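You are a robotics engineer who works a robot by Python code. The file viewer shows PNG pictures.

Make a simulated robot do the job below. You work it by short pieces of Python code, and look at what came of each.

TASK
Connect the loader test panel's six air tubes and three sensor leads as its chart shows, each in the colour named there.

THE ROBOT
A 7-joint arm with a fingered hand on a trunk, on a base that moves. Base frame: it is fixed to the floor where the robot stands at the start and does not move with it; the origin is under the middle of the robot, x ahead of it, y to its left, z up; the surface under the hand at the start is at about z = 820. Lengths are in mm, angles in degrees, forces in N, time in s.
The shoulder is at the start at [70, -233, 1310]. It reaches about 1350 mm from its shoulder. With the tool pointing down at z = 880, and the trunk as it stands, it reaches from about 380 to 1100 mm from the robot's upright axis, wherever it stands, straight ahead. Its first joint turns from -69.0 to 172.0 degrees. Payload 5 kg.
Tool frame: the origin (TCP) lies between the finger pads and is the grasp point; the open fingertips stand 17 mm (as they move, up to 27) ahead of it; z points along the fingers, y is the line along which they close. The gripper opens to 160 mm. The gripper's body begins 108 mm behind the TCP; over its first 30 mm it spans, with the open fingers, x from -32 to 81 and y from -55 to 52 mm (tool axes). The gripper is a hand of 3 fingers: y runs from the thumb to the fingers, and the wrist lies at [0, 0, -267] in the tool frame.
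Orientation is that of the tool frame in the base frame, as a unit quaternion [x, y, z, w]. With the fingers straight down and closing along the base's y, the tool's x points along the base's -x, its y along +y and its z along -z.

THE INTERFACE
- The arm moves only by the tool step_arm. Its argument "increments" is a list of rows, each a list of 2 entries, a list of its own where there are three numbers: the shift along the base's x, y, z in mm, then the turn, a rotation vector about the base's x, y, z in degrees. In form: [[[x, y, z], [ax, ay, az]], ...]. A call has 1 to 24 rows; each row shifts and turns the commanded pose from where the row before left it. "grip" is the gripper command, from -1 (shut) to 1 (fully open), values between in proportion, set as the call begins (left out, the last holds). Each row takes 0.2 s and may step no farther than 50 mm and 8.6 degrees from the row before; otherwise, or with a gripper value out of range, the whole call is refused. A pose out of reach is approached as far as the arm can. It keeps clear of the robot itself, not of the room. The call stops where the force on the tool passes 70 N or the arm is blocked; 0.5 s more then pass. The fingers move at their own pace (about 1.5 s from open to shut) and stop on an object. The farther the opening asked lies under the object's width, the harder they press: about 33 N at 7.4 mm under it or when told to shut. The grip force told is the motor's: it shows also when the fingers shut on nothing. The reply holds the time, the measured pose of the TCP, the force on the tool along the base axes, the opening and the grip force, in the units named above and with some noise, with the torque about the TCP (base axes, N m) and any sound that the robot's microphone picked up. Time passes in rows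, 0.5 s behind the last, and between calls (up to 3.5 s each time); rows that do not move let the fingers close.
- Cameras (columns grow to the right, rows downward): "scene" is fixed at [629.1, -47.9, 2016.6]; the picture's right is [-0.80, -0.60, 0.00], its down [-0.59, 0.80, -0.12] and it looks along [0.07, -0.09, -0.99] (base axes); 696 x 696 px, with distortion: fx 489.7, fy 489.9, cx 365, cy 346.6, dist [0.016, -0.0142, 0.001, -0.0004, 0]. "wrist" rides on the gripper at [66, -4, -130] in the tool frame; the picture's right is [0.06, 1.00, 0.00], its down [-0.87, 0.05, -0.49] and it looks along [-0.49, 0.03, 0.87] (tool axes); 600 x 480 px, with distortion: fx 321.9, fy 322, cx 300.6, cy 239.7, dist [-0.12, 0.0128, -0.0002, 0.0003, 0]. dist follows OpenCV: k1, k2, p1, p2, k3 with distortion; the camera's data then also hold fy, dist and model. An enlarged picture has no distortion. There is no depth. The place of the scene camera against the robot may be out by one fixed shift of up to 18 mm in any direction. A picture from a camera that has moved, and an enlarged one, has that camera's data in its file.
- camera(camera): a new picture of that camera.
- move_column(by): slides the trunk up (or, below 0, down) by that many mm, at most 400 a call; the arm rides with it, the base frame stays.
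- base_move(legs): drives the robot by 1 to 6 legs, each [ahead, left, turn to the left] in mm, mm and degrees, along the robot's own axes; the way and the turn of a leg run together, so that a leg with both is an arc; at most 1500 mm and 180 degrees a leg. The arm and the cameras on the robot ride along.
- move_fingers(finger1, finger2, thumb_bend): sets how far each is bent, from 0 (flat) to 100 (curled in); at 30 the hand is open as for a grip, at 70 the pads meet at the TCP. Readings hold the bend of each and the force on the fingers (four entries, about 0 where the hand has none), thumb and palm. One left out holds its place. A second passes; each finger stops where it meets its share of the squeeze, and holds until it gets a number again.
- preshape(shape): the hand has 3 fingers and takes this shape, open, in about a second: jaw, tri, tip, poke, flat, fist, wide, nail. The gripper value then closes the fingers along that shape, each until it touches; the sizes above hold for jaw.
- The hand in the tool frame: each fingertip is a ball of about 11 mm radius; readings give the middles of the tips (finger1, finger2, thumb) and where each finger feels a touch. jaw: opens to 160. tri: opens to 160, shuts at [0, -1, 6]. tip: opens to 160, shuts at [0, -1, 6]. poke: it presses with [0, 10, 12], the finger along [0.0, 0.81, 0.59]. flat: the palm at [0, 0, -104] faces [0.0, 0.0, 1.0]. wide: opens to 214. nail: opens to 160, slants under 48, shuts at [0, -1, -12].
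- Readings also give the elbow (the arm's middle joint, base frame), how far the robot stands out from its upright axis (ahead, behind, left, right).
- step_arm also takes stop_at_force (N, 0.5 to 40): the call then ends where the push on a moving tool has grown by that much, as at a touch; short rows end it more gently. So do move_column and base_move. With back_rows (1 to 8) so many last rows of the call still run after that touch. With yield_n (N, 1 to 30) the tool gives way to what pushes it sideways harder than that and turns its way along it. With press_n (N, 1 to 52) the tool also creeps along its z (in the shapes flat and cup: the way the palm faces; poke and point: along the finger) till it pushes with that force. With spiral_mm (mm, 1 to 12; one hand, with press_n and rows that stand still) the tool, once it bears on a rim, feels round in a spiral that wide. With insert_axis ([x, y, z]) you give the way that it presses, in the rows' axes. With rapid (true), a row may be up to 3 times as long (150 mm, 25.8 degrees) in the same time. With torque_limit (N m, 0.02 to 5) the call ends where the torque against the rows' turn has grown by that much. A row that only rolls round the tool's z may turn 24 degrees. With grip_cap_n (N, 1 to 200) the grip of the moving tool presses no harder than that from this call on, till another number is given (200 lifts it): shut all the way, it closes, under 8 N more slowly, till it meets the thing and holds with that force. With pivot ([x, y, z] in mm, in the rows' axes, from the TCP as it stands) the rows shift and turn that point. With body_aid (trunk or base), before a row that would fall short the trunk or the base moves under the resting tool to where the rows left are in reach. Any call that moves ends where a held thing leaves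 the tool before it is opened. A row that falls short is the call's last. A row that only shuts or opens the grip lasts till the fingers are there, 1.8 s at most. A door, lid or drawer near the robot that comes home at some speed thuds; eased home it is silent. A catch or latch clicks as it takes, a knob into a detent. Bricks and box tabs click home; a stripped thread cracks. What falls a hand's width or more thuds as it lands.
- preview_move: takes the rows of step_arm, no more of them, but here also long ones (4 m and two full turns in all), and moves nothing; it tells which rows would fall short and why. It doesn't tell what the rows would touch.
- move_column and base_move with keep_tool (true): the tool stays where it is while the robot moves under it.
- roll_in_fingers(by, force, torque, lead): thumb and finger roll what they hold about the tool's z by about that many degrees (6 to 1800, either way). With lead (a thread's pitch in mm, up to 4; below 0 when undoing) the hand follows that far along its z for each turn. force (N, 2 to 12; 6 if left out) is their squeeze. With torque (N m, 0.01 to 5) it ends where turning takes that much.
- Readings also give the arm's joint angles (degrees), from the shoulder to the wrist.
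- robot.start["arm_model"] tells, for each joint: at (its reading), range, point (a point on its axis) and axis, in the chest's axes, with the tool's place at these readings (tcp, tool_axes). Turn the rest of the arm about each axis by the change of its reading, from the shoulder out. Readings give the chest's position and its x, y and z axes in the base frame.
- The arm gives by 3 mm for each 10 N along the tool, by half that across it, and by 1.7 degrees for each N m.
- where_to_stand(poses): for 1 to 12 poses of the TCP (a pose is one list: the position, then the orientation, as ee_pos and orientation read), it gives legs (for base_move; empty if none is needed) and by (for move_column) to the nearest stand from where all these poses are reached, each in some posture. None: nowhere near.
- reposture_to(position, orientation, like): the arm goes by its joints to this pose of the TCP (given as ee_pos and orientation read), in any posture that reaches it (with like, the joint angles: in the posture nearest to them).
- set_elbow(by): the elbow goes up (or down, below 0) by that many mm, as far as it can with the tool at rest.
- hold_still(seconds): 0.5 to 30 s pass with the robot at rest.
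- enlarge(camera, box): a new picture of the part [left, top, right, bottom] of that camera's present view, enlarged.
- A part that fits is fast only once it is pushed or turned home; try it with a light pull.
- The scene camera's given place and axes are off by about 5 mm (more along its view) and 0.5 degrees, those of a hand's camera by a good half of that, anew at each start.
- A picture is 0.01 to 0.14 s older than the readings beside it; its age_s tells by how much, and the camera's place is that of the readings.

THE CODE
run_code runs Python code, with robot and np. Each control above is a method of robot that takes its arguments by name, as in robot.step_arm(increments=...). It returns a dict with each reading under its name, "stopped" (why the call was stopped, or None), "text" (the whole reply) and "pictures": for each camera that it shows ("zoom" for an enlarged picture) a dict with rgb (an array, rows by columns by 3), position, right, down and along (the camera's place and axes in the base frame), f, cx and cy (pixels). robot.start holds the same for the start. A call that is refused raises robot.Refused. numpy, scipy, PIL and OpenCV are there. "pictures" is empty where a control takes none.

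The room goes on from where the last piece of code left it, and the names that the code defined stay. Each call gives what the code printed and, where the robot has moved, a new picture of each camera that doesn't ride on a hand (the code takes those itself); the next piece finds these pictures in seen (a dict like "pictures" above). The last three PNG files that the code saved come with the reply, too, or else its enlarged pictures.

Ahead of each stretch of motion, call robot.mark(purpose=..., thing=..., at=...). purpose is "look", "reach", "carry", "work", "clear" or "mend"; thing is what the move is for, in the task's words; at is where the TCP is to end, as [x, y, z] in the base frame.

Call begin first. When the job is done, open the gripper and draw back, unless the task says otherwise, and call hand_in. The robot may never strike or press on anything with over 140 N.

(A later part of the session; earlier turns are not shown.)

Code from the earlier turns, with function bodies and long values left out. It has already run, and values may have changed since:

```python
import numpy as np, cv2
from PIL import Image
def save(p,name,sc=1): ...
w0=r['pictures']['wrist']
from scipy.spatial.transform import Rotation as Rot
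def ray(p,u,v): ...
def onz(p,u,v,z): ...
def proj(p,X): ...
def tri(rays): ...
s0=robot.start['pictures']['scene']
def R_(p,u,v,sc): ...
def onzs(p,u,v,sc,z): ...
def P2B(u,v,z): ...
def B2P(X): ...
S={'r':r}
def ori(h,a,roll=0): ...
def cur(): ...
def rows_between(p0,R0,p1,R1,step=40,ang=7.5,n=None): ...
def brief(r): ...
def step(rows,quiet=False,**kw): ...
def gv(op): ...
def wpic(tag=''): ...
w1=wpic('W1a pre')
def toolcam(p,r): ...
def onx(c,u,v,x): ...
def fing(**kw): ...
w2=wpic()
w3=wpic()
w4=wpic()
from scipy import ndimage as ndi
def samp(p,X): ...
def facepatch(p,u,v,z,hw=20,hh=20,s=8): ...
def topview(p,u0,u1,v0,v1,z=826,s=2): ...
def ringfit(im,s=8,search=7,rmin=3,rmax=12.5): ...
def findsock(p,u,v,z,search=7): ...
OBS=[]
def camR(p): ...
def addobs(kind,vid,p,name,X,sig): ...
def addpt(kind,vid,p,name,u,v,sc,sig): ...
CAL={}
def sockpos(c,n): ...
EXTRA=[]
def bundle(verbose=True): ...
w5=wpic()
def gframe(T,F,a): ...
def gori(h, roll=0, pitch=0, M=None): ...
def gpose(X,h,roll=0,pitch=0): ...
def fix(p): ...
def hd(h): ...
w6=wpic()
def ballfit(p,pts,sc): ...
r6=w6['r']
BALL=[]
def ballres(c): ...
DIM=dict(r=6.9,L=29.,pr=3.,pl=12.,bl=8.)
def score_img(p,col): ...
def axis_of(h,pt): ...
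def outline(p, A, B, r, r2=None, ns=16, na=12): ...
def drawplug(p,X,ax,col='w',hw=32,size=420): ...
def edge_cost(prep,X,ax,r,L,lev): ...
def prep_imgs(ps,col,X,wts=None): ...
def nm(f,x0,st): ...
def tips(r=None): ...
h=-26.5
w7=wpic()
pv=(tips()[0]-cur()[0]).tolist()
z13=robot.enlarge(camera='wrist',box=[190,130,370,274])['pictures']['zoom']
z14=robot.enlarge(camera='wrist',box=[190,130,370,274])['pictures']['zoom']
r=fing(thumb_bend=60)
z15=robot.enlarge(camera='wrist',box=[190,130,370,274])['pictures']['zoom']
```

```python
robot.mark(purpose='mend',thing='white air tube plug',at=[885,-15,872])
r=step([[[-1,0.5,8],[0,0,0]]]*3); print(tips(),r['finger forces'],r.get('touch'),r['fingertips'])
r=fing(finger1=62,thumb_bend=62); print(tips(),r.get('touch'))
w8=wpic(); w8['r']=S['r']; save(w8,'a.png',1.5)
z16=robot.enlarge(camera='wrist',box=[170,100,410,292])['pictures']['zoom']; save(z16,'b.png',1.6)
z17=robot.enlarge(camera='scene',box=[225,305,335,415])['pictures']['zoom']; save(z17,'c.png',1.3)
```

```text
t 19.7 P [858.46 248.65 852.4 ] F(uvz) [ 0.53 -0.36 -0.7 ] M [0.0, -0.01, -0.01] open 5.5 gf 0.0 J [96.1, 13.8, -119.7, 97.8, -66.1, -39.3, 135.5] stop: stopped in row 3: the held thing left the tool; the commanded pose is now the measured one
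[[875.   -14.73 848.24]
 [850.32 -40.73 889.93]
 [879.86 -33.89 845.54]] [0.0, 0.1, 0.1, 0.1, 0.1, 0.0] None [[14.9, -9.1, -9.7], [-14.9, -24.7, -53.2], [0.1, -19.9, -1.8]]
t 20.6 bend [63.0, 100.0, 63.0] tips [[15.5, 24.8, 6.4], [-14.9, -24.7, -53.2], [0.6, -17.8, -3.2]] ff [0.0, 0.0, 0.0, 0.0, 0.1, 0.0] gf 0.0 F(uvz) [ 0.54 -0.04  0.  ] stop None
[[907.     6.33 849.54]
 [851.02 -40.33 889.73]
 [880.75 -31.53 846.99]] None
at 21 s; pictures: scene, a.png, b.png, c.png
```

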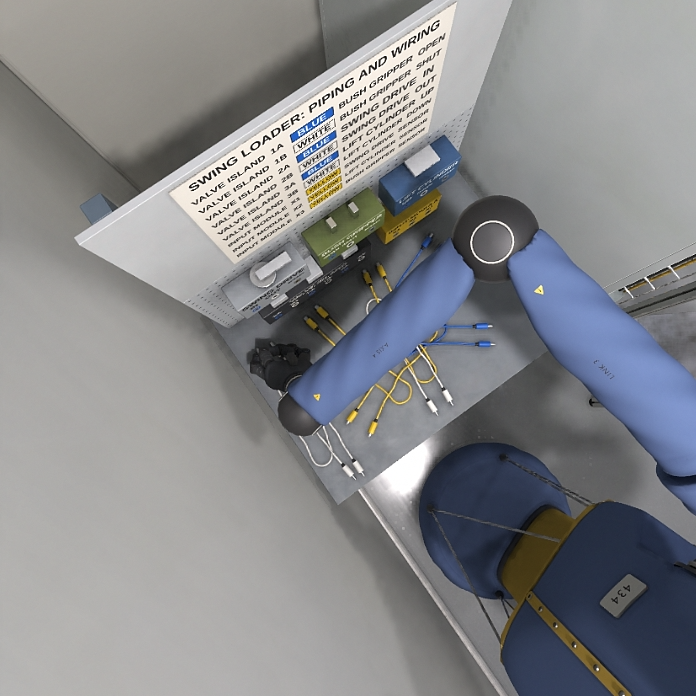

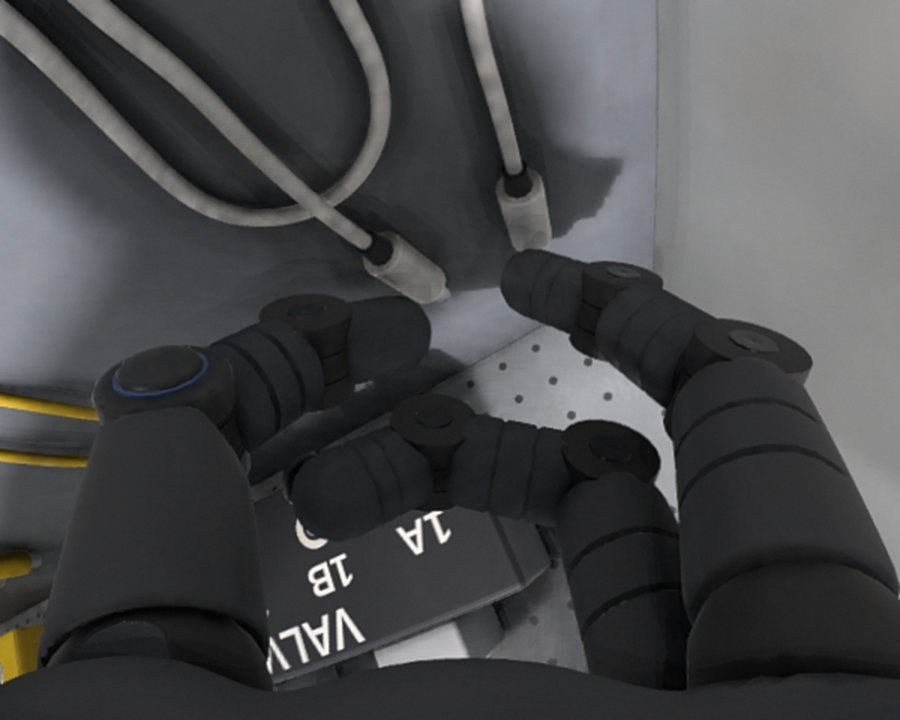

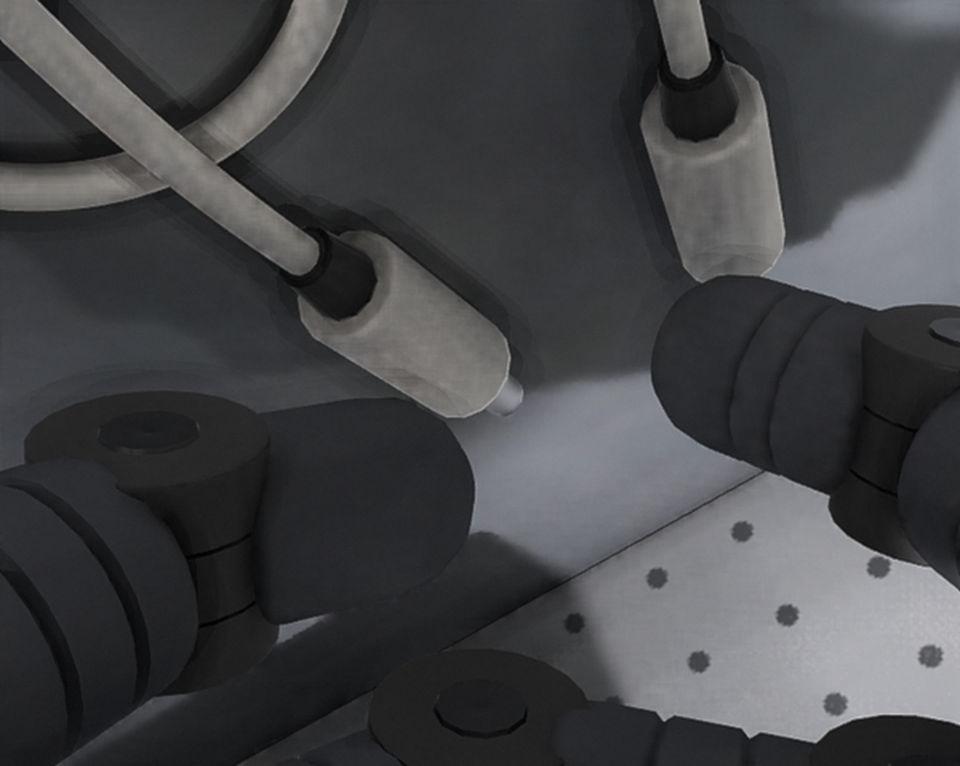

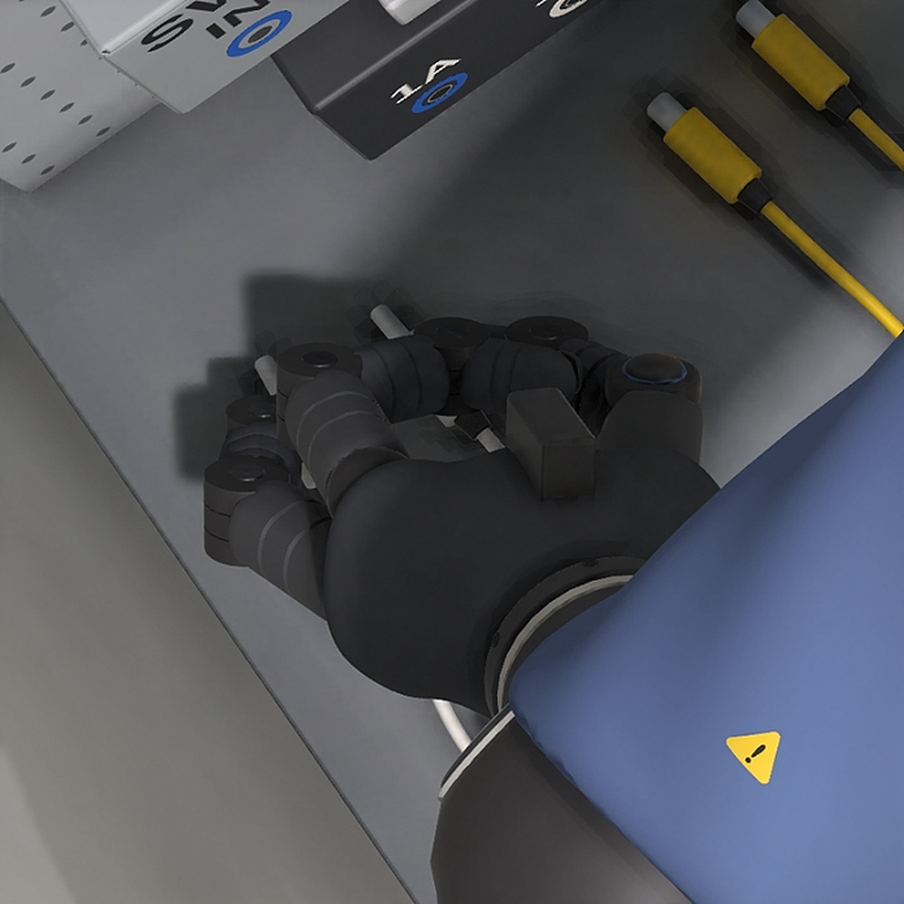

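```python
def tc(p,r): return toolcam(fix(p),r)
def onx2(c,u,v,x,sc): 
    o,d=R_(c,u,v,sc); return o+d*(x-o[0])/d[0]
c8=tc(w8,w8['r']); c16=tc(z16,w8['r'])
for x in (13,14,15,16): 
    j=onx2(c16,148,432,x,1.6); print('th distal',j,np.linalg.norm(j[1:]-[-17.8,-3.2]),'mid',onx2(c8,160,368,x+4,1.5))
for x in (27,28,29): 
    j=onx2(c8,622,272,x,1.5); print('f1 distal',j,np.linalg.norm(j[1:]-[24.8,6.4]),'mid',onx2(c8,750,340,x+1.5,1.5))
print('f2',onx2(c8,433,418,-2.5,1.5),onx2(c8,610,452,-1,1.5))
pr_=prep_imgs([fix(z16)],'w',np.array([888,-22,826.5]))
x=[887,-22,-10]
for lev in (0,1,2): x=nm(lambda x:edge_cost(pr_,np.array([x[0],x[1],826.8]),axis_of(x[2],0),7,27.2,lev),x,[1.5,1.5,4]); print(x)
xa=x
x=[908,15,-25]
for lev in (0,1,2): x=nm(lambda x:edge_cost(pr_,np.array([x[0],x[1],826.8]),axis_of(x[2],0),7,27.2,lev),x,[1.5,1.5,4]); print(x)
Image.fromarray(np.hstack([drawplug(fix(p),np.array([q[0],q[1],826.8]),axis_of(q[2],0)) for q in (xa,x) for p in (z16,z17)])).save('a.png')
```

```text
th distal [ 13.   -41.19 -22.07] 30.05788377050193 mid [ 17.   -59.16 -59.86]
th distal [ 14.   -40.54 -24.28] 31.007534351954234 mid [ 18.   -58.07 -61.46]
th distal [ 15.   -39.89 -26.49] 32.09445529541629 mid [ 19.   -56.98 -63.05]
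th distal [ 16.   -39.23 -28.69] 33.30520978955936 mid [ 20.   -55.88 -64.64]
f1 distal [ 27.    38.6  -19.39] 29.24990270688837 mid [ 28.5   50.65 -58.58]
f1 distal [ 28.    37.34 -22.51] 31.50958786333483 mid [ 29.5   49.   -60.72]
f1 distal [ 29.    36.09 -25.62] 33.9514632095998 mid [ 30.5   47.36 -62.86]
f2 [ -2.5   -7.39 -44.39] [ -1.    30.73 -56.09]
[897.23 -29.14 -17.42]
[897.83 -28.94 -16.87]
[898.45 -28.54 -12.32]
[907.49  11.97 -22.29]
[906.35  12.27 -22.73]
[906.41  12.25 -22.42]
at 21 s; pictures: a.png
```

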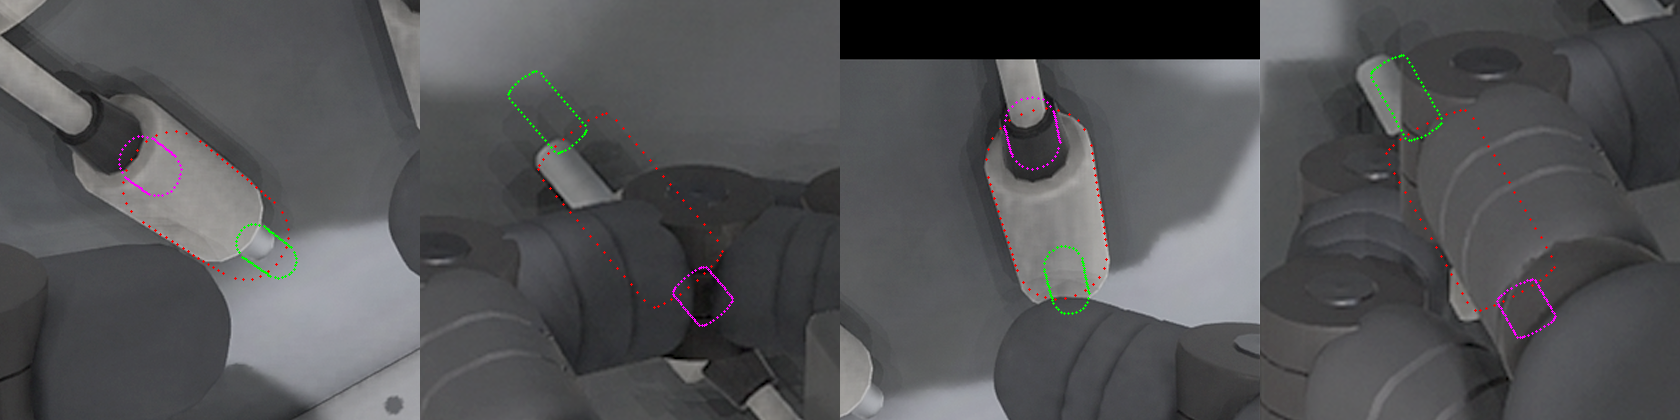

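```python
ZP=826.8
def fit_table(ps,col,X,h,wts=None,levs=(1,2),show=None,z=None):
    z=ZP if z is None else z
    pr_=prep_imgs(ps,col,X,wts); x=[X[0],X[1],h]
    for lev in levs: x=nm(lambda x:edge_cost(pr_,np.array([x[0],x[1],z]),axis_of(x[2],0),DIM['r'],DIM['L'],lev),x,[1,1,3])
    X=np.array([x[0],x[1],z])
    if show: Image.fromarray(np.hstack([drawplug(p,X,axis_of(x[2],0),col) for p in ps])).save(show)
    return X,x[2]
f16=fix(z16); b=onzs(f16,305,256,1.6,ZP); t=onzs(f16,508,398,1.6,ZP); h=np.degrees(np.arctan2(*(t-b)[1::-1])); print(b,t,h,np.linalg.norm(t-b))
Xp,h=fit_table([f16],'w',b+20.6*hd(h),h,show='a.png'); print(Xp,h)
r=fing(finger1=66); print(tips())
```

```text
[865.88 -21.7  826.8 ] [914.59 -31.6  826.8 ] -11.477943846889804 49.71148836904072
[889.4  -26.63 826.8 ] -11.564449954835819
t 21.5 bend [66.0, 100.0, 63.0] tips [[15.2, 19.2, 5.4], [-14.9, -24.7, -53.2], [0.6, -17.8, -3.2]] ff [0.0, 0.1, 0.1, 0.0, 0.1, 0.1] gf 0.1 F(uvz) [ 0.52  1.   -0.3 ] stop None
[[902.99   2.53 848.15]
 [851.02 -40.33 889.73]
 [880.75 -31.53 846.99]]
at 22 s; pictures: scene, a.png
```

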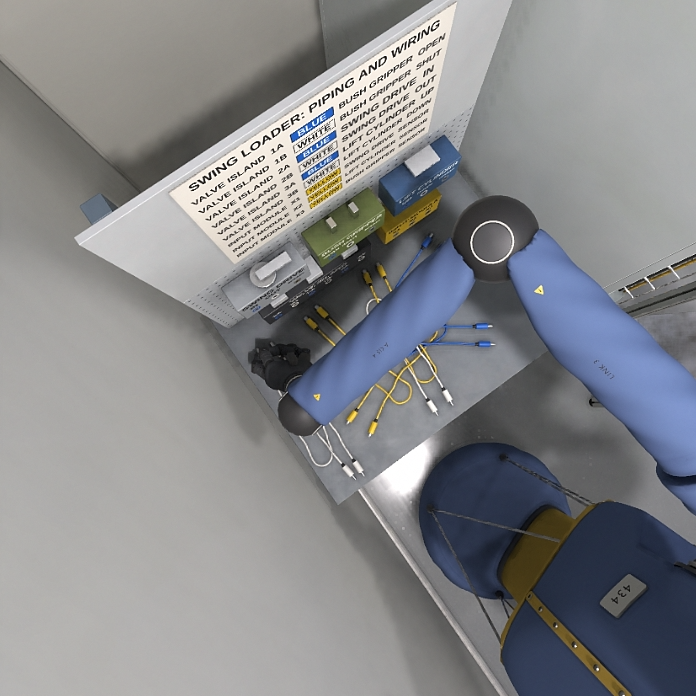

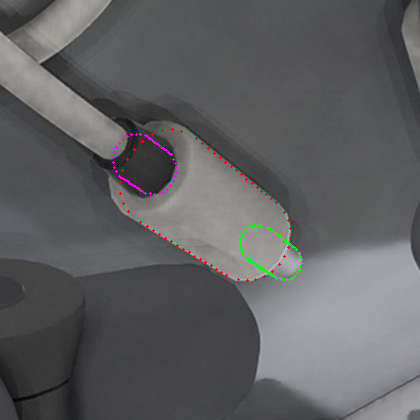

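```python
f17=fix(z17)
print(tri([R_(f16,305,256,1.6),R_(f17,481,432,1.3)]),tri([R_(f16,508,398,1.6),R_(f17,376,311,1.3)]))
# more socket views for the calibration
tiles=[]
def seesock(vid,p,names,search=3,sig=0.001,minq=0):
    pf=fix(p); out=[]
    for n in names:
        s=B2P(sockpos(CAL,n)); X,q,im=findsock(pf,*s,search=search)
        o=np.array(pf['position']); d=camR(pf).T@(X-o); d/=np.linalg.norm(d)
        print(vid,n,'off',B2P(X)-s,'q',round(q,1)); tiles.append(im[40:280,40:280])
        if q>=minq: OBS.append(('w',vid,np.array(p['position'],float),camR(p),n,d,sig))
        out.append(X)
    return out
seesock('w7',w7,['1B'])
addpt('w','w8',z16,'tW1c',305,256,1.6,.002); addpt('s','s',z17,'tW1c',481,432,1.3,.0007)
addpt('w','w8',z16,'tW1d',508,398,1.6,.002); addpt('s','s',z17,'tW1d',376,311,1.3,.0005)
c=bundle(); print(c['pts'])
Image.fromarray(np.hstack(tiles)).save('a.png')
```

```text
(array([865.12, -19.4 , 828.73]), [1.5069500871064943, 1.506950087106426]) (array([912.57, -29.05, 828.74]), [1.3648356954896497, 1.3648356954896197])
w7 1B off [ 0.   -1.68 -1.76] q 397.7
sr [ 0.37 -0.18 -0.37]; st [-5.49  0.01  3.3 ]; wr [0.22 0.16 0.24]; wt [-1.66  3.98 -0.28]; yaw -17.32; u 910.89; zl 874.18; zu 1024.45; zt 827.74; 
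sd [0.18 0.2  0.25 4.18 3.85 3.21 0.19 0.16 0.2  0.61 0.77 1.23 0.26 0.82 0.88 1.26 0.87 1.09]
{'IN': 215.5, 'OUT': 169.5, 'SS': 113.3, 'OPEN': 25.2, 'SHUT': -21.0, 'GS': -77.1, 'UP': -165.3, 'DOWN': -211.5, 'LS': -267.7, '1A': 193.1, '1B': 145.0, '2A': 97.0, '2B': 49.0, '3A': 0.8, '3B': -47.1, 'X1': -149.4, 'X2': -197.6, 'X3': -245.7}
rms 0.7424666256160347 []
{'tB1a': array([688.7 , -64.45, 827.74]), 'tB1b': array([724.24, -78.2 , 827.74]), 'tW1a': array([866.52, -13.91, 827.74]), 'tW1b': array([884.5 ,  19.88, 827.74]), 'tW1c': array([864.73, -19.89, 827.74]), 'tW1d': array([912.42, -29.17, 827.74]), 'tY1a': array([ 835.48, -160.49,  827.74]), 'tY1b': array([ 839.42, -122.25,  827.74]), 'tY3a': array([ 803.12, -289.31,  827.74]), 'tY3b': array([ 784.62, -324.26,  827.74])}
at 22 s; pictures: a.png
```

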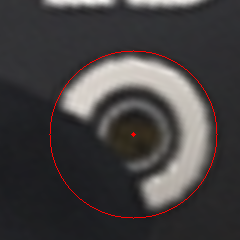

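```python
DIM.update(r=7.0,L=28.,bl=8.,pl=12.); ZP=827.7
T0=np.array([0.6,-17.8,-3.2]); F0=np.array([15.2,11.0,5.3]); TILT=35
GC,GM=gframe(T0,F0,TILT); print(GC,GM)
f16=fix(z16)
Xp,h=fit_table([f16],'w',np.array([886.3,-24.1,ZP]),-11,show='c.png'); print(Xp,h)
def left(h): return hd(h+90)
def grasp_pose(Xp,h,back=3.,gap=1.0,roll=2.2,zth=832.2):
    R=gori(h,roll); G=Xp-back*hd(h); Tw=G-(18.0+gap)*left(h); Tw[2]=zth
    return Tw-R.apply(T0),R
lat=(Xp-np.array([886.3,-24.1,ZP]))@left(h); Xg=np.array([886.3,-24.1,ZP])+lat*left(h); print(lat)
pg,Rg=grasp_pose(Xg,h)
robot.mark(purpose='reach',thing='white air tube plug',at=pg.tolist())
p0,R0=cur(); pa=pg+np.array([0,0,16]); 
r=step(rows_between(p0,R0,pa,Rg,ang=5)+rows_between(pa,Rg,pg+[0,0,1.0],Rg,n=3)); print(B2P(pg),tips(),r['finger forces'],r.get('touch'))
z18=robot.enlarge(camera='wrist',box=[200,130,380,274])['pictures']['zoom']; save(z18,'a.png',1.6); r18=r
```

```text
[ 7.9  -3.4   1.05] [[-0.8   0.44 -0.42]
 [ 0.24  0.86  0.45]
 [ 0.55  0.25 -0.79]]
[887.06 -25.33 827.7 ] -11.47790414939934
-1.0548878056371864
t 23.6 P [852.97 239.48 838.2 ] F(uvz) [-0.09 -1.39  2.8 ] M [-0.07, 0.05, 0.01] open 25.5 gf 0.9 J [96.7, 26.0, -122.4, 103.4, -38.3, -33.5, 103.2] stop: None
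[856.49 239.55 838.45] [[886.06  -4.36 835.54]
 [853.79 -65.07 874.12]
 [875.6  -42.28 833.14]] [0.0, 0.1, 0.1, 0.0, 2.5, 0.1] [None, None, [5.6, -44.6, -5.8]]
at 24 s; pictures: scene, c.png, a.png
```

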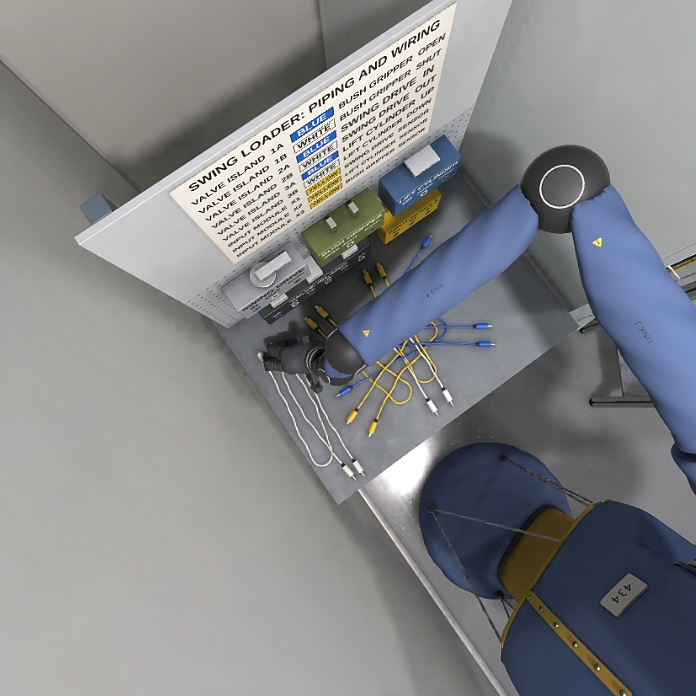

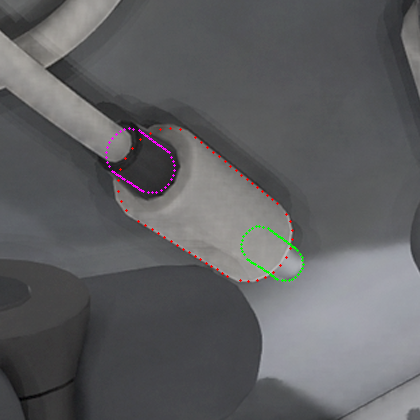

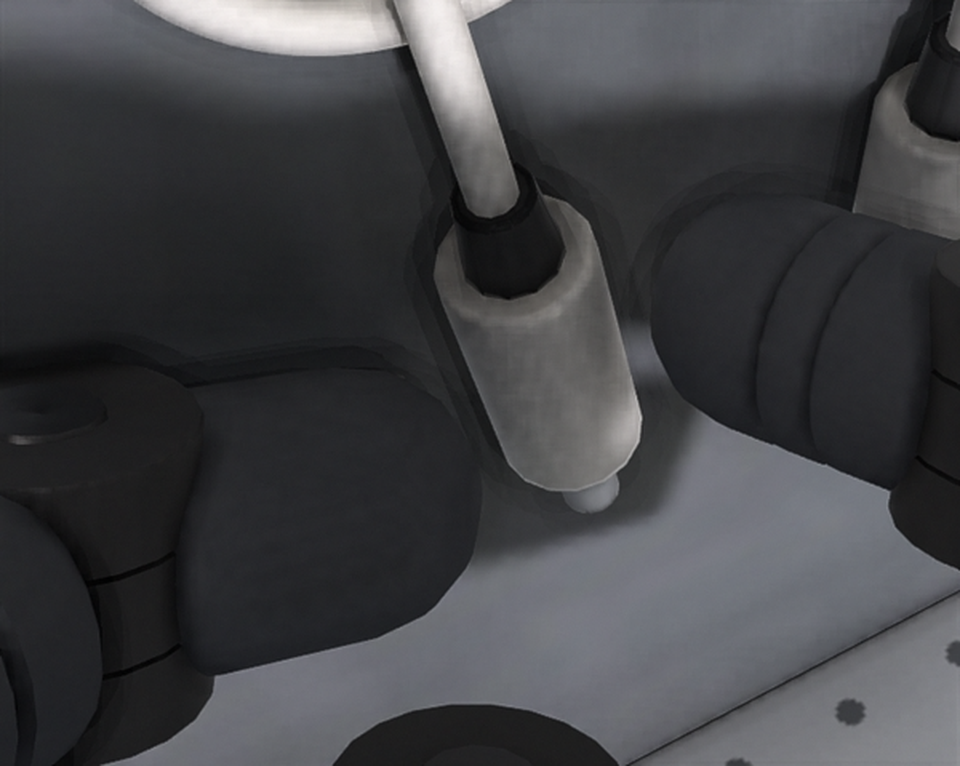

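```python
p,R=cur(); print(r['text']); print('rot err',np.degrees((Rg*R.inv()).as_rotvec()),'pos err',pg+[0,0,1]-p)
f18=fix(z18)
X2,h2=fit_table([f18],'w',Xg,h,show='c.png'); print(X2,h2)
tp=tips(); print([(round((t-X2)@hd(h2),1),round((t-X2)@left(h2),1),round(t[2]-ZP,1)) for t in tp])
```

```text
clock: 23.6
ee_pos: [885.5, -28.1, 838.2]
orientation: [0.28, 0.902, 0.177, 0.278]
contact_force: [-0.5, -1.3, 2.8]
moment: [-0.07, 0.05, 0.01]
opening: 25.5
grip_force: 0.9
shape: fingers
bend: [66.0, 100.0, 63.0]
finger forces: [0.0, 0.1, 0.1, 0.0, 2.5, 0.1]
fingertips: [[15.0, 17.5, 6.3], [-14.9, -24.7, -53.2], [0.3, -17.5, -4.3]]
touch: [-, -, [5.6, -44.6, -5.8]]
joint angles: [96.7, 26.0, -122.4, 103.4, -38.3, -33.5, 103.2]
elbow: [585.2, -450.1, 1352.2]
joints allow a turn about the tool's z of: [240.0, -290.0]
trunk travel left (down, up): [-702.0, 238.0]
robot x, y, heading: [1.1, 0.8, -0.1]
stands out: [905.0, 280.0, 280.0, 548.0]
chest position: [5.5, -4.4, 1310.3]
chest axes: [[1.0, -0.0002, -0.0046], [0.0002, 1.0, 0.0031], [0.0046, -0.0031, 1.0]]
rot err [ 0.23 -0.04  0.19] pos err [ 3.39 -0.99  1.25]
[885.67 -23.46 827.7 ] -11.523925980225172
[(np.float64(-3.4), np.float64(18.8), np.float64(7.8)), (np.float64(-22.9), np.float64(-47.1), np.float64(46.4)), (np.float64(-6.1), np.float64(-20.5), np.float64(5.4))]
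at 24 s; pictures: c.png
```

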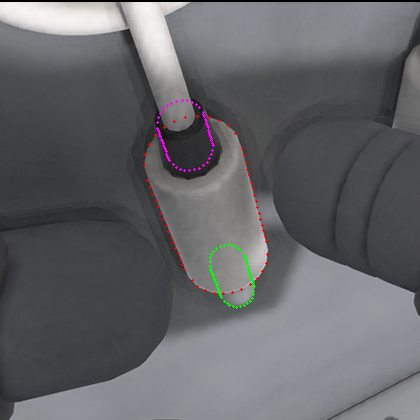

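```python
r=fing(finger1=74); print(tips(),r.get('touch'))
z19=robot.enlarge(camera='wrist',box=[200,130,380,274])['pictures']['zoom']; save(z19,'a.png',1.6); r19=r
robot.mark(purpose='carry',thing='white air tube plug',at=(cur()[0]+[0,0,10]).tolist())
r=step([[[0,0,3],[0,0,0]]]*3); print(tips(),r['finger forces'],r.get('touch'),r['fingertips'])
z20=robot.enlarge(camera='wrist',box=[200,130,380,274])['pictures']['zoom']; save(z20,'b.png',1.6); r20=r
```

```text
t 24.6 bend [72.0, 100.0, 64.0] tips [[15.1, 5.8, 1.9], [-14.9, -24.7, -53.2], [0.3, -17.1, -1.5]] ff [14.7, 0.0, 0.1, 0.1, 16.2, 0.0] gf 15.6 F(uvz) [-1.45 -1.72  4.1 ] stop None
[[878.43 -13.63 833.8 ]
 [853.5  -64.53 874.48]
 [877.21 -40.99 831.52]] [[12.8, 0.3, 7.9], None, [6.9, -12.4, 6.3]]
t 25.5 P [855.32 238.33 848.3 ] F(uvz) [ 0.64  0.31 -0.5 ] M [-0.01, 0.01, -0.04] open 12.3 gf 13.3 J [97.2, 26.4, -121.9, 103.9, -38.8, -33.4, 103.4] stop: None
[[880.5  -15.94 843.54]
 [855.65 -67.03 884.02]
 [879.31 -43.09 841.3 ]] [12.5, 0.0, 0.0, 0.0, 14.7, 0.0] [[12.2, 0.4, 8.9], None, [7.2, -11.8, 7.7]] [[15.1, 5.8, 1.9], [-14.9, -24.7, -53.2], [0.4, -16.9, -1.6]]
at 26 s; pictures: scene, a.png, b.png
```

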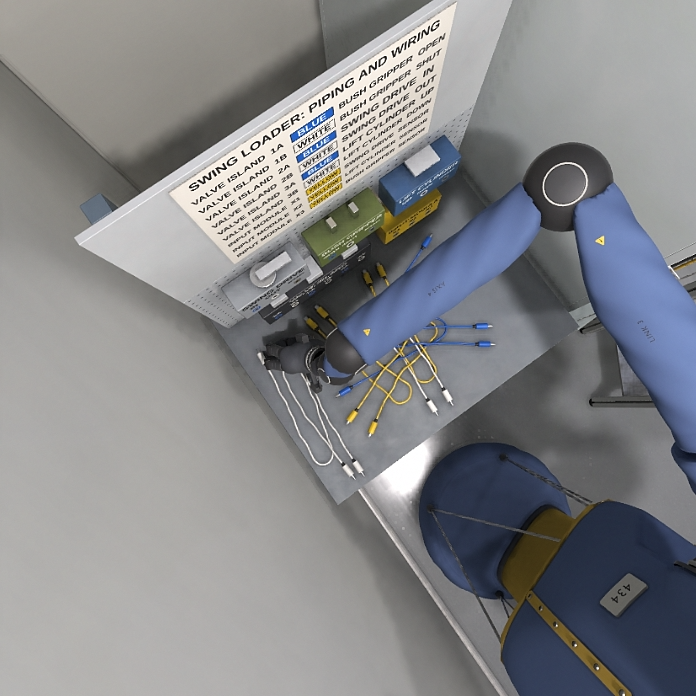

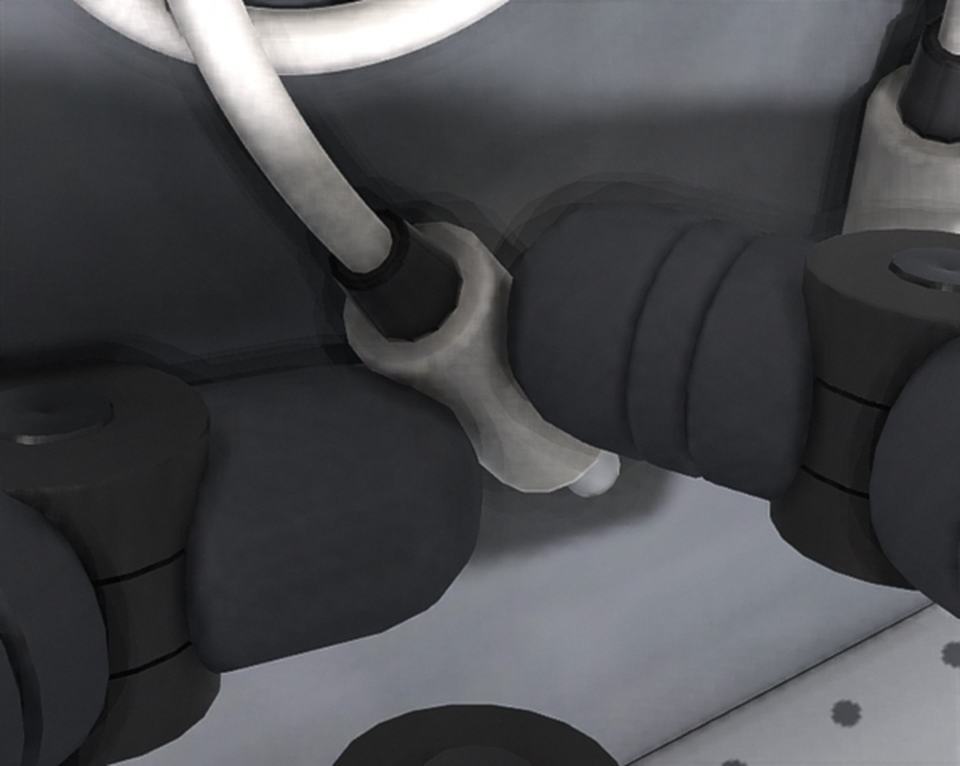

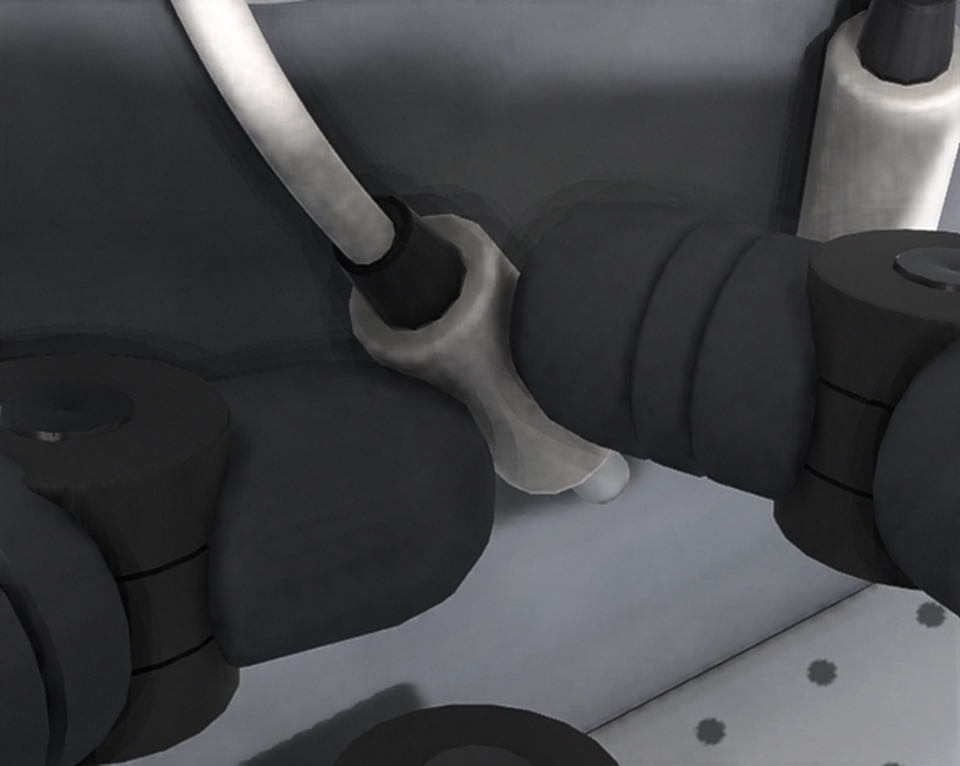

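```python
def circ(E,ax,r,o,th):
    c=o-E; c=c-ax*(c@ax); c/=np.linalg.norm(c); s=np.cross(ax,c); th=np.array(th)[:,None]
    return E+r*(np.cos(th)*c+np.sin(th)*s)
def normals(q,cen):
    tq=np.gradient(q,axis=0); n=np.stack([tq[:,1],-tq[:,0]],1); n/=np.linalg.norm(n,axis=1)[:,None]+1e-9
    return n*np.sign(((q-cen)*n).sum(1))[:,None]
DIM.update(br0=4.4,br1=3.2,ypr=4.5,ypl=10.)
def pindim(col): return (DIM['pr'],DIM['pl']) if col!='y' else (DIM['ypr'],DIM['ypl'])
def inpoly(q,poly):
    hull=cv2.convexHull(poly.astype(np.float32))[:,0]; e=np.roll(hull,-1,0)-hull
    cr=e[None,:,0]*(q[:,None,1]-hull[None,:,1])-e[None,:,1]*(q[:,None,0]-hull[None,:,0])
    return (cr>=0).all(1)|(cr<=0).all(1)
def model_pts(p,X,ax,col):
    # returns list of (points, normals, kind)
    L=DIM['L']; A=X-ax*L/2; B=X+ax*L/2; o=np.array(p['position']); pr,pl_=pindim(col)
    Qb,Nb=outline(p,A,B,DIM['r']); qb=np.vstack(Qb); nb=np.vstack(Nb)
    Qt,Nt=outline(p,A-ax*DIM['bl'],A,DIM['br1'],DIM['br0'],ns=6,na=12)
    qt=np.vstack([Qt[0],Qt[1],Qt[3]]); nt=np.vstack([Nt[0],Nt[1],Nt[3]])
    Qp,Np=outline(p,B,B+ax*(pl_-0.5),pr,ns=8,na=10); qp=np.vstack([Qp[0],Qp[1],Qp[3]]); npn=np.vstack([Np[0],Np[1],Np[3]])
    behind=((o-A)@ax)<0
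    mb=~inpoly(qb,np.vstack(Qt)) if behind else np.ones(len(qb),bool)
    mt=inpoly(qt,qb); mp=~inpoly(qp,qb)
    return (qb,nb,mb),(qt,nt,mt),(qp,npn,mp)
def prep2(ps,col,X,wts=None,balls=None):
    out=[]
    for i,p in enumerate(ps):
        a=score_img(p,col); lum=np.log(np.asarray(p['rgb']).astype(np.float32).mean(2)+8); mmpx=np.linalg.norm(X-p['position'])/p['f']; G=[]
        for smm in (1.5,0.6,0.2):
            sg=max(smm/mmpx,0.8); G.append([ndi.gaussian_filter(im,sg,order=o)*sg for im in (a,lum) for o in ((0,1),(1,0))])
        mask=np.ones(a.shape,np.uint8)
        if balls is not None and balls[i] is not None:
            for c_,rr in balls[i]:
                q=proj(p,c_)[0]; cv2.circle(mask,(int(q[0]),int(q[1])),int(rr*p['f']/np.linalg.norm(c_-p['position'])),0,-1)
        out.append((p,G,1 if wts is None else wts[i],mask))
    return out
def cost2(prep,X,ax,col,lev,pinw=1.0):
    tot=0
    for p,G,wt,mask in prep:
        parts=model_pts(p,X,ax,col)
        for k,(q,n,m) in enumerate(parts):
            gx,gy=G[lev][:2] if k<2 else G[lev][2:]
            g=ndi.map_coordinates(gx,[q[:,1],q[:,0]],order=1)*n[:,0]+ndi.map_coordinates(gy,[q[:,1],q[:,0]],order=1)*n[:,1]
            g=(-g,g,np.abs(g)*pinw)[k]; m=m*ndi.map_coordinates(mask,[q[:,1],q[:,0]],order=0)
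            tot-=wt*np.sum(m*np.sign(g)*np.abs(g)**0.6)/60
    return tot
def draw2(p,X,ax,col,hw=26,size=520):
    q=proj(p,X)[0]; mmpx=np.linalg.norm(X-p['position'])/p['f']; s=size/(2*hw/mmpx)
    M=np.array([[s,0,size/2-s*q[0]],[0,s,size/2-s*q[1]]]); im=cv2.warpAffine(np.asarray(p['rgb']),M,(size,size),flags=cv2.INTER_CUBIC)
    im=(255*(im/255.)**0.7).astype(np.uint8)
    for (g,n,m),cc in zip(model_pts(p,X,ax,col),((255,0,0),(255,0,255),(0,255,0))):
        for a,mm in zip(g,m):
            if mm or cc==(255,0,255): cv2.circle(im,tuple(int(round(x)) for x in M@np.append(a,1)),1,cc,-1)
    return im
def balls_of(r):
    R=Rot.from_quat(r['orientation']); t=tips(r)
    return [(t[0],10.8),(t[2],12.3),(t[0]+R.apply([0,8,-7]),11),(t[2]+R.apply([0,-8,-6]),12.5)]
for zz,rr in ((z19,r19),(z20,r20)):
    f=fix(zz); dz=np.array(rr['ee_pos'])-np.array(r19['ee_pos']); X0=np.array([884,-27,ZP])+dz
    pr_=prep2([f],'w',X0,balls=[balls_of(rr)])
    x=[*X0,0,0]
    for lev in (0,1,2):
        x=nm(lambda x:cost2(pr_,x[:3],axis_of(x[3],x[4]),'w',lev)+0.01*(x[2]-X0[2])**2,x,[1,1,.5,4,3])
    print(x); R=Rot.from_quat(rr['orientation']); Xt=R.inv().apply(x[:3]-rr['ee_pos']); At=R.inv().apply(axis_of(x[3],x[4])); print('tool',Xt,At,[(t-x[:3]).round(1) for t in tips(rr)[[0,2]]])
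    Image.fromarray(draw2(f,x[:3],axis_of(x[3],x[4]),'w',hw=22,size=700)).save('a.png' if zz is z19 else 'b.png')
```

```text
[883.59 -27.83 827.29   3.02   0.66]
tool [ 5.57 -6.25  7.78] [-0.66  0.45  0.6 ] [array([-5.2, 14.2,  6.5]), array([ -6.4, -13.2,   4.2])]
[882.96 -27.6  837.1    2.09   2.46]
tool [ 8.93 -5.37  6.46] [-0.68  0.45  0.57] [array([-2.5, 11.7,  6.4]), array([ -3.6, -15.5,   4.2])]
at 26 s; pictures: a.png, b.png
```

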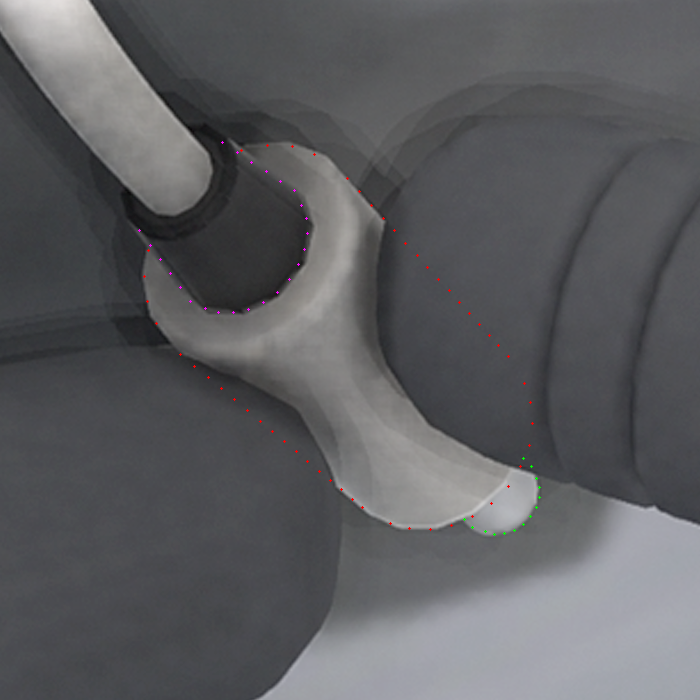

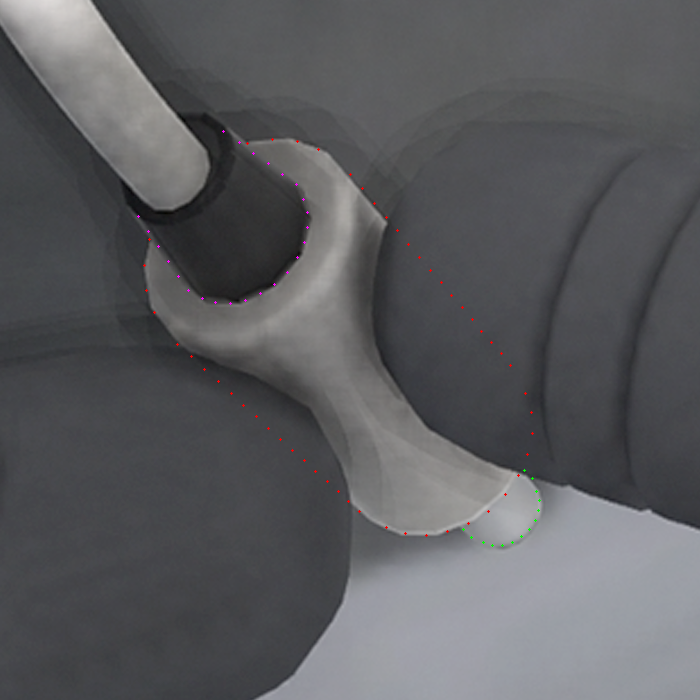

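```python
for n,zz,rr in (('w0',w0,robot.start),('w1',w1,w1['r']),('w2',w2,w2['r']),('w3',w3,w3['r']),('w4',w4,w4['r']),('w5',w5,w5['r']),('w6',w6,w6['r']),('w7',w7,w7['r']),('w8',w8,w8['r']),('18',z18,r18),('19',z19,r19),('20',z20,r20)):
    c=toolcam(zz,rr); print(n,c['position'],np.round(c['along'],4).tolist(),np.round(c['right'],4).tolist(),zz['position'],rr['ee_pos'])
rr=robot.camera(camera='wrist'); print(rr['text'],rr['taken'],rr['pictures']['wrist']['position'])
rr=robot.camera(camera='wrist'); print(rr['text'],rr['taken'],rr['pictures']['wrist']['position'])
print(robot.preview_move(increments=[[[0,0,0],[0,0,0]]])['text'], tips())
```

```text
w0 [  66.46   -3.9  -131.47] [-0.4923, 0.0312, 0.8699] [0.062, 0.9981, -0.0007] [ 723.8  -96.8 1104.7] [790.0, -92.9, 973.1]
w1 [  66.43   -4.56 -130.91] [-0.4919, 0.0332, 0.8701] [0.0632, 0.9979, -0.0024] [725.6  46.8 963.7] [845.1, -3.1, 894.4]
w2 [  66.47   -4.47 -130.94] [-0.4916, 0.033, 0.8702] [0.0633, 0.998, -0.0021] [725.6  46.5 963.6] [845.1, -3.5, 894.3]
w3 [  66.47   -4.47 -130.94] [-0.4916, 0.033, 0.8702] [0.0633, 0.998, -0.0021] [725.6  46.5 963.6] [845.1, -3.5, 894.3]
w4 [  66.47   -4.47 -130.94] [-0.4916, 0.033, 0.8702] [0.0633, 0.9979, -0.0021] [725.6  46.6 963.6] [845.1, -3.4, 894.3]
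w5 [  66.43   -4.56 -130.91] [-0.4916, 0.033, 0.8702] [0.0633, 0.9979, -0.0021] [725.6  46.5 963.6] [845.1, -3.4, 894.3]
w6 [  68.2    -3.57 -128.54] [-0.4909, 0.0305, 0.8707] [0.061, 0.9981, -0.0006] [772.1  50.9 926.5] [887.0, -15.5, 866.7]
w7 [  64.82   -5.3  -128.99] [-0.4899, 0.0306, 0.8713] [0.0602, 0.9983, -0.0011] [781.2  48.4 902.6] [894.3, -17.6, 841.6]
w8 [  67.38   -6.29 -132.46] [-0.4919, 0.033, 0.87] [0.0632, 0.998, -0.0021] [775.2  43.6 914.2] [894.2, -20.6, 852.2]
18 [  64.89   -4.71 -129.43] [-0.4904, 0.0328, 0.8709] [0.063, 0.998, -0.0021] [761.2 -13.8 911.2] [885.5, -28.1, 838.2]
19 [  64.64   -5.04 -129.52] [-0.489, 0.0351, 0.8716] [0.064, 0.998, -0.0043] [761.  -13.5 911.6] [885.3, -27.6, 838.6]
20 [  67.26   -3.87 -129.56] [-0.4901, 0.03, 0.8711] [0.0616, 0.9981, 0.0002] [761.6 -13.9 920.7] [887.4, -29.9, 848.3]
taken  [761.8 -13.7 920.3]
taken  [761.8 -13.7 920.3]
every row is in reach
fingertips at the last pose, as now bent (base frame): [[880.0, -15.0, 844.0], [855.0, -67.0, 884.0], [879.0, -42.0, 843.0]] [[880.5  -15.94 843.54]
 [855.65 -67.03 884.02]
 [879.31 -43.09 841.3 ]]
at 26 s; pictures: scene
```

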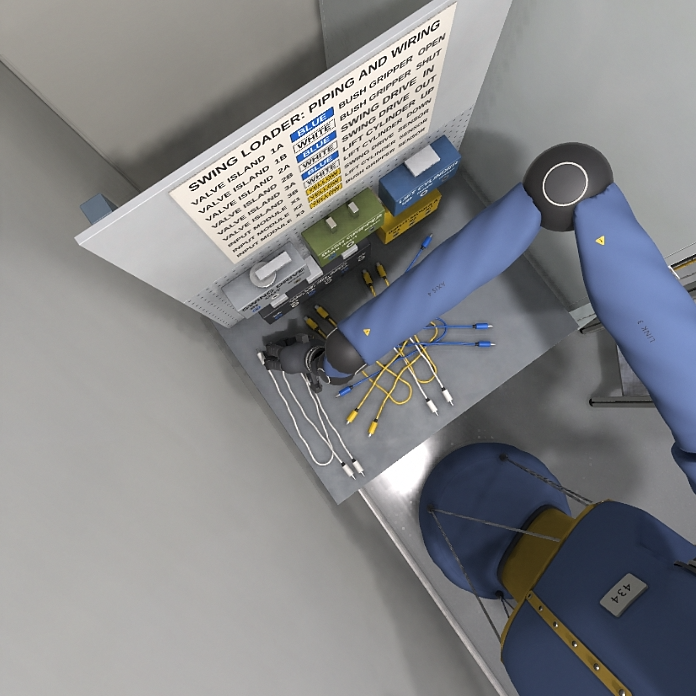

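```python
al=np.array([-0.4911,0.0322,0.8706]); ri=np.array([0.0624,0.998,-0.0016]); al/=np.linalg.norm(al); ri-=al*(al@ri); ri/=np.linalg.norm(ri)
RTC=np.stack([ri,np.cross(al,ri),al],1); PTC=np.array([66.2,-4.5,-130.4])
def pose_of(p):
    R=camR(p)@RTC.T; return np.array(p['position'])-R@PTC,Rot.from_matrix(R)
def cur():
    return pose_of(robot.camera(camera='wrist')['pictures']['wrist'])
def tips(r=None,p=None):
    r=r or S['r']; t,R=cur() if p is None else pose_of(p); return t+R.apply(r['fingertips'])
def balls_of(r,p):
    R=pose_of(p)[1]; t=tips(r,p)
    return [(t[0],10.8),(t[2],12.3),(t[0]+R.apply([0,8,-7]),11),(t[2]+R.apply([0,-8,-6]),12.5)]
BALL[:]=[(RTC.T@(np.array(r6['fingertips'][i])-PTC),b[1]) for b,i in zip(BALL,(0,2))]
def ballres(c):
    Rw=Rot.from_rotvec(np.radians(c['wr'])).as_matrix(); out=[]
    for Y,d in BALL:
        y=Rw.T@(Y-c['wt']); out.append((y/np.linalg.norm(y)-d)/0.010)
    return np.concatenate(out)
EXTRA[:]=[lambda c:(c['v']['1A']-c['v']['3B']-240)/0.7,ballres]
c=bundle(); ZP=c['zt']
print('thumb z at touches',tips(w7['r'],w7)[:,2],tips(r18,z18)[:,2],tips(r19,z19)[:,2])
def inhand(p,r,col,Xt,At,show=None,levs=(0,1,2),sd=2.0,others=()):
    t,R=pose_of(p); X0=t+R.apply(Xt); a=R.apply(At); f=fix(p); ps=[f]+[fix(o) for o in others]
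    pr_=prep2(ps,col,X0,balls=[balls_of(r,p)]+[None]*len(others)); los=X0-f['position']; los/=np.linalg.norm(los)
    x=[*X0,np.degrees(np.arctan2(a[1],a[0])),np.degrees(np.arcsin(a[2]))]
    for lev in levs: x=nm(lambda x:cost2(pr_,x[:3],axis_of(x[3],x[4]),col,lev)+0.01*(((x[:3]-X0)@los)/sd)**2,x,[1,1,1,3,3])
    X=x[:3]; ax=axis_of(x[3],x[4])
    if show: Image.fromarray(np.hstack([draw2(q,X,ax,col,hw=26 if i==0 else 40) for i,q in enumerate(ps)])).save(show)
    return R.inv().apply(X-t),R.inv().apply(ax),X,ax
for zz,rr in ((z19,r19),(z20,r20)):
    Xt,At,X,ax=inhand(zz,rr,'w',np.array([7,-6,7.]),np.array([-.67,.45,.59])); print(Xt,At,X,ax)
```

```text
sr [ 0.25 -0.31 -0.36]; st [-3.41 -0.77  1.07]; wr [-0.14  0.16  0.21]; wt [-0.01  1.29 -0.93]; yaw -17.36; u 910.25; zl 873.69; zu 1024.46; zt 826.94; 
sd [0.18 0.2  0.25 4.22 3.83 3.56 0.2  0.16 0.2  0.94 0.98 1.38 0.26 0.88 1.09 1.42 1.12 1.24]
{'IN': 216.8, 'OUT': 170.6, 'SS': 114.4, 'OPEN': 26.0, 'SHUT': -20.2, 'GS': -76.3, 'UP': -164.6, 'DOWN': -210.7, 'LS': -266.9, '1A': 194.8, '1B': 146.7, '2A': 98.5, '2B': 50.3, '3A': 2.1, '3B': -45.9, 'X1': -148.2, 'X2': -196.5, 'X3': -244.6}
rms 0.6733563703306584 []
thumb z at touches [832.2  880.82 831.03] [835.19 873.75 832.78] [833.48 874.07 831.15]
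[ 8.85 -4.67  6.88] [-0.66  0.44  0.6 ] [882.86 -25.45 827.1 ] [1.   0.05 0.01]
[ 8.7  -4.23  8.04] [-0.69  0.46  0.56] [884.37 -25.47 835.45] [1.   0.03 0.06]
at 26 s; pictures: none, as the robot has not moved
```

```python
def holdframe(At):
    w=GM[:,2]-At*(At@GM[:,2]); w/=np.linalg.norm(w); return np.stack([At,np.cross(w,At),w],1)
def tipoff(col): return DIM['L']/2+pindim(col)[1]
def ins_pose(name,Xt,At,col,dist,roll=0):
    R=gori(CAL['yaw'],roll,0,holdframe(At)); a=hd(CAL['yaw'])
    tip=sockpos(CAL,name)-a*dist
    return tip-R.apply(Xt+At*tipoff(col)),R
from scipy.interpolate import PchipInterpolator
from scipy.spatial.transform import Slerp
def path_rows(p0,R0,vias,p1,R1,speed=35,ang=7,ease=True,rvias=None,n=None):
    # smooth path through via points, eased at both ends; orientation by slerp (through rvias=[(fraction,R)])
    P=np.array([p0]+list(vias)+[p1],float); d=np.r_[0,np.cumsum(np.linalg.norm(np.diff(P,axis=0),axis=1)+1e-6)]
    f=PchipInterpolator(d/d[-1],P); key=[(0,R0)]+(rvias or [])+[(1,R1)]
    sl=Slerp([k[0] for k in key],Rot.concatenate([k[1] for k in key]))
    ss=np.linspace(0,1,401); Q=f(ss); RR=sl(ss)
    cost=np.maximum(np.linalg.norm(np.diff(Q,axis=0),axis=1)/speed,np.degrees((RR[1:]*RR[:-1].inv()).magnitude())/ang)+1e-9
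    cc=np.r_[0,np.cumsum(cost)]; 
    if n is None: n=max(2,int(np.ceil(cc[-1]+(1.0 if ease else 0))))
    w=np.ones(n)
    if ease and n>2: w[0]=.6; w[-1]=.4
    s=np.interp(np.r_[0,np.cumsum(w)]/w.sum()*cc[-1],cc,ss); Q=f(s); RR=sl(np.clip(s,0,1))
    return [[(Q[i+1]-Q[i]).tolist(),np.degrees((RR[i+1]*RR[i].inv()).as_rotvec()).tolist()] for i in range(n)]
def run(rows,**kw):
    for i in range(0,len(rows),24):
        r=step(rows[i:i+24],quiet=i+24<len(rows),**kw)
        if r['stopped']: 
            if i+24<len(rows): brief(r)
            break
    return r
def zoomw(box=(200,130,380,274)): return robot.enlarge(camera='wrist',box=list(box))['pictures']['zoom']
def zooms(X,hw=45):
    q=proj(fix(s0),X)[0]; return robot.enlarge(camera='scene',box=[int(q[0]-hw),int(q[1]-hw),int(q[0]+hw),int(q[1]+hw)])['pictures']['zoom']
H=dict(col='w',Xt=np.array([8.8,-4.4,7.5]),At=At)
p1,R1=ins_pose('2B',H['Xt'],H['At'],'w',15,roll=2)
robot.mark(purpose='carry',thing='white air tube to valve island 2B',at=p1.tolist())
p0,R0=cur()
rows=path_rows(p0,R0,[p0+P2B(-5,-15,30),p1+P2B(-12,35,3)],p1,R1,speed=30)
print(len(rows),robot.preview_move(increments=rows)['text'])
r=run(rows); print(r['finger forces'],r['fingertips'],B2P(cur()[0]-p1))
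za=zoomw((200,150,400,310)); save(za,'a.png',1.6); zb_=zooms(sockpos(CAL,'2B')); save(zb_,'b.png',1.3); w9=wpic(); save(w9,'c.png',1.5)
```

```text
9 every row is in reach
fingertips at the last pose, as now bent (base frame): [[844.0, -203.0, 882.0], [806.0, -244.0, 924.0], [835.0, -228.0, 881.0]]
t 28.4 P [850.46 132.68 888.8 ] F(uvz) [ 0.16 -0.16  0.4 ] M [-0.02, 0.04, 0.0] open 12.2 gf 13.2 J [104.7, 32.3, -126.0, 112.2, -46.0, -33.3, 118.4] stop: stopped in row 7: the arm was blocked (forearm on something outside); the commanded pose is now the measured one
[12.3, 0.1, 0.0, 0.0, 14.4, 0.0] [[15.1, 5.8, 1.9], [-14.9, -24.7, -53.2], [0.4, -16.9, -1.6]] [-23.64  84.93   1.78]
at 28 s; pictures: scene, a.png, b.png, c.png
```

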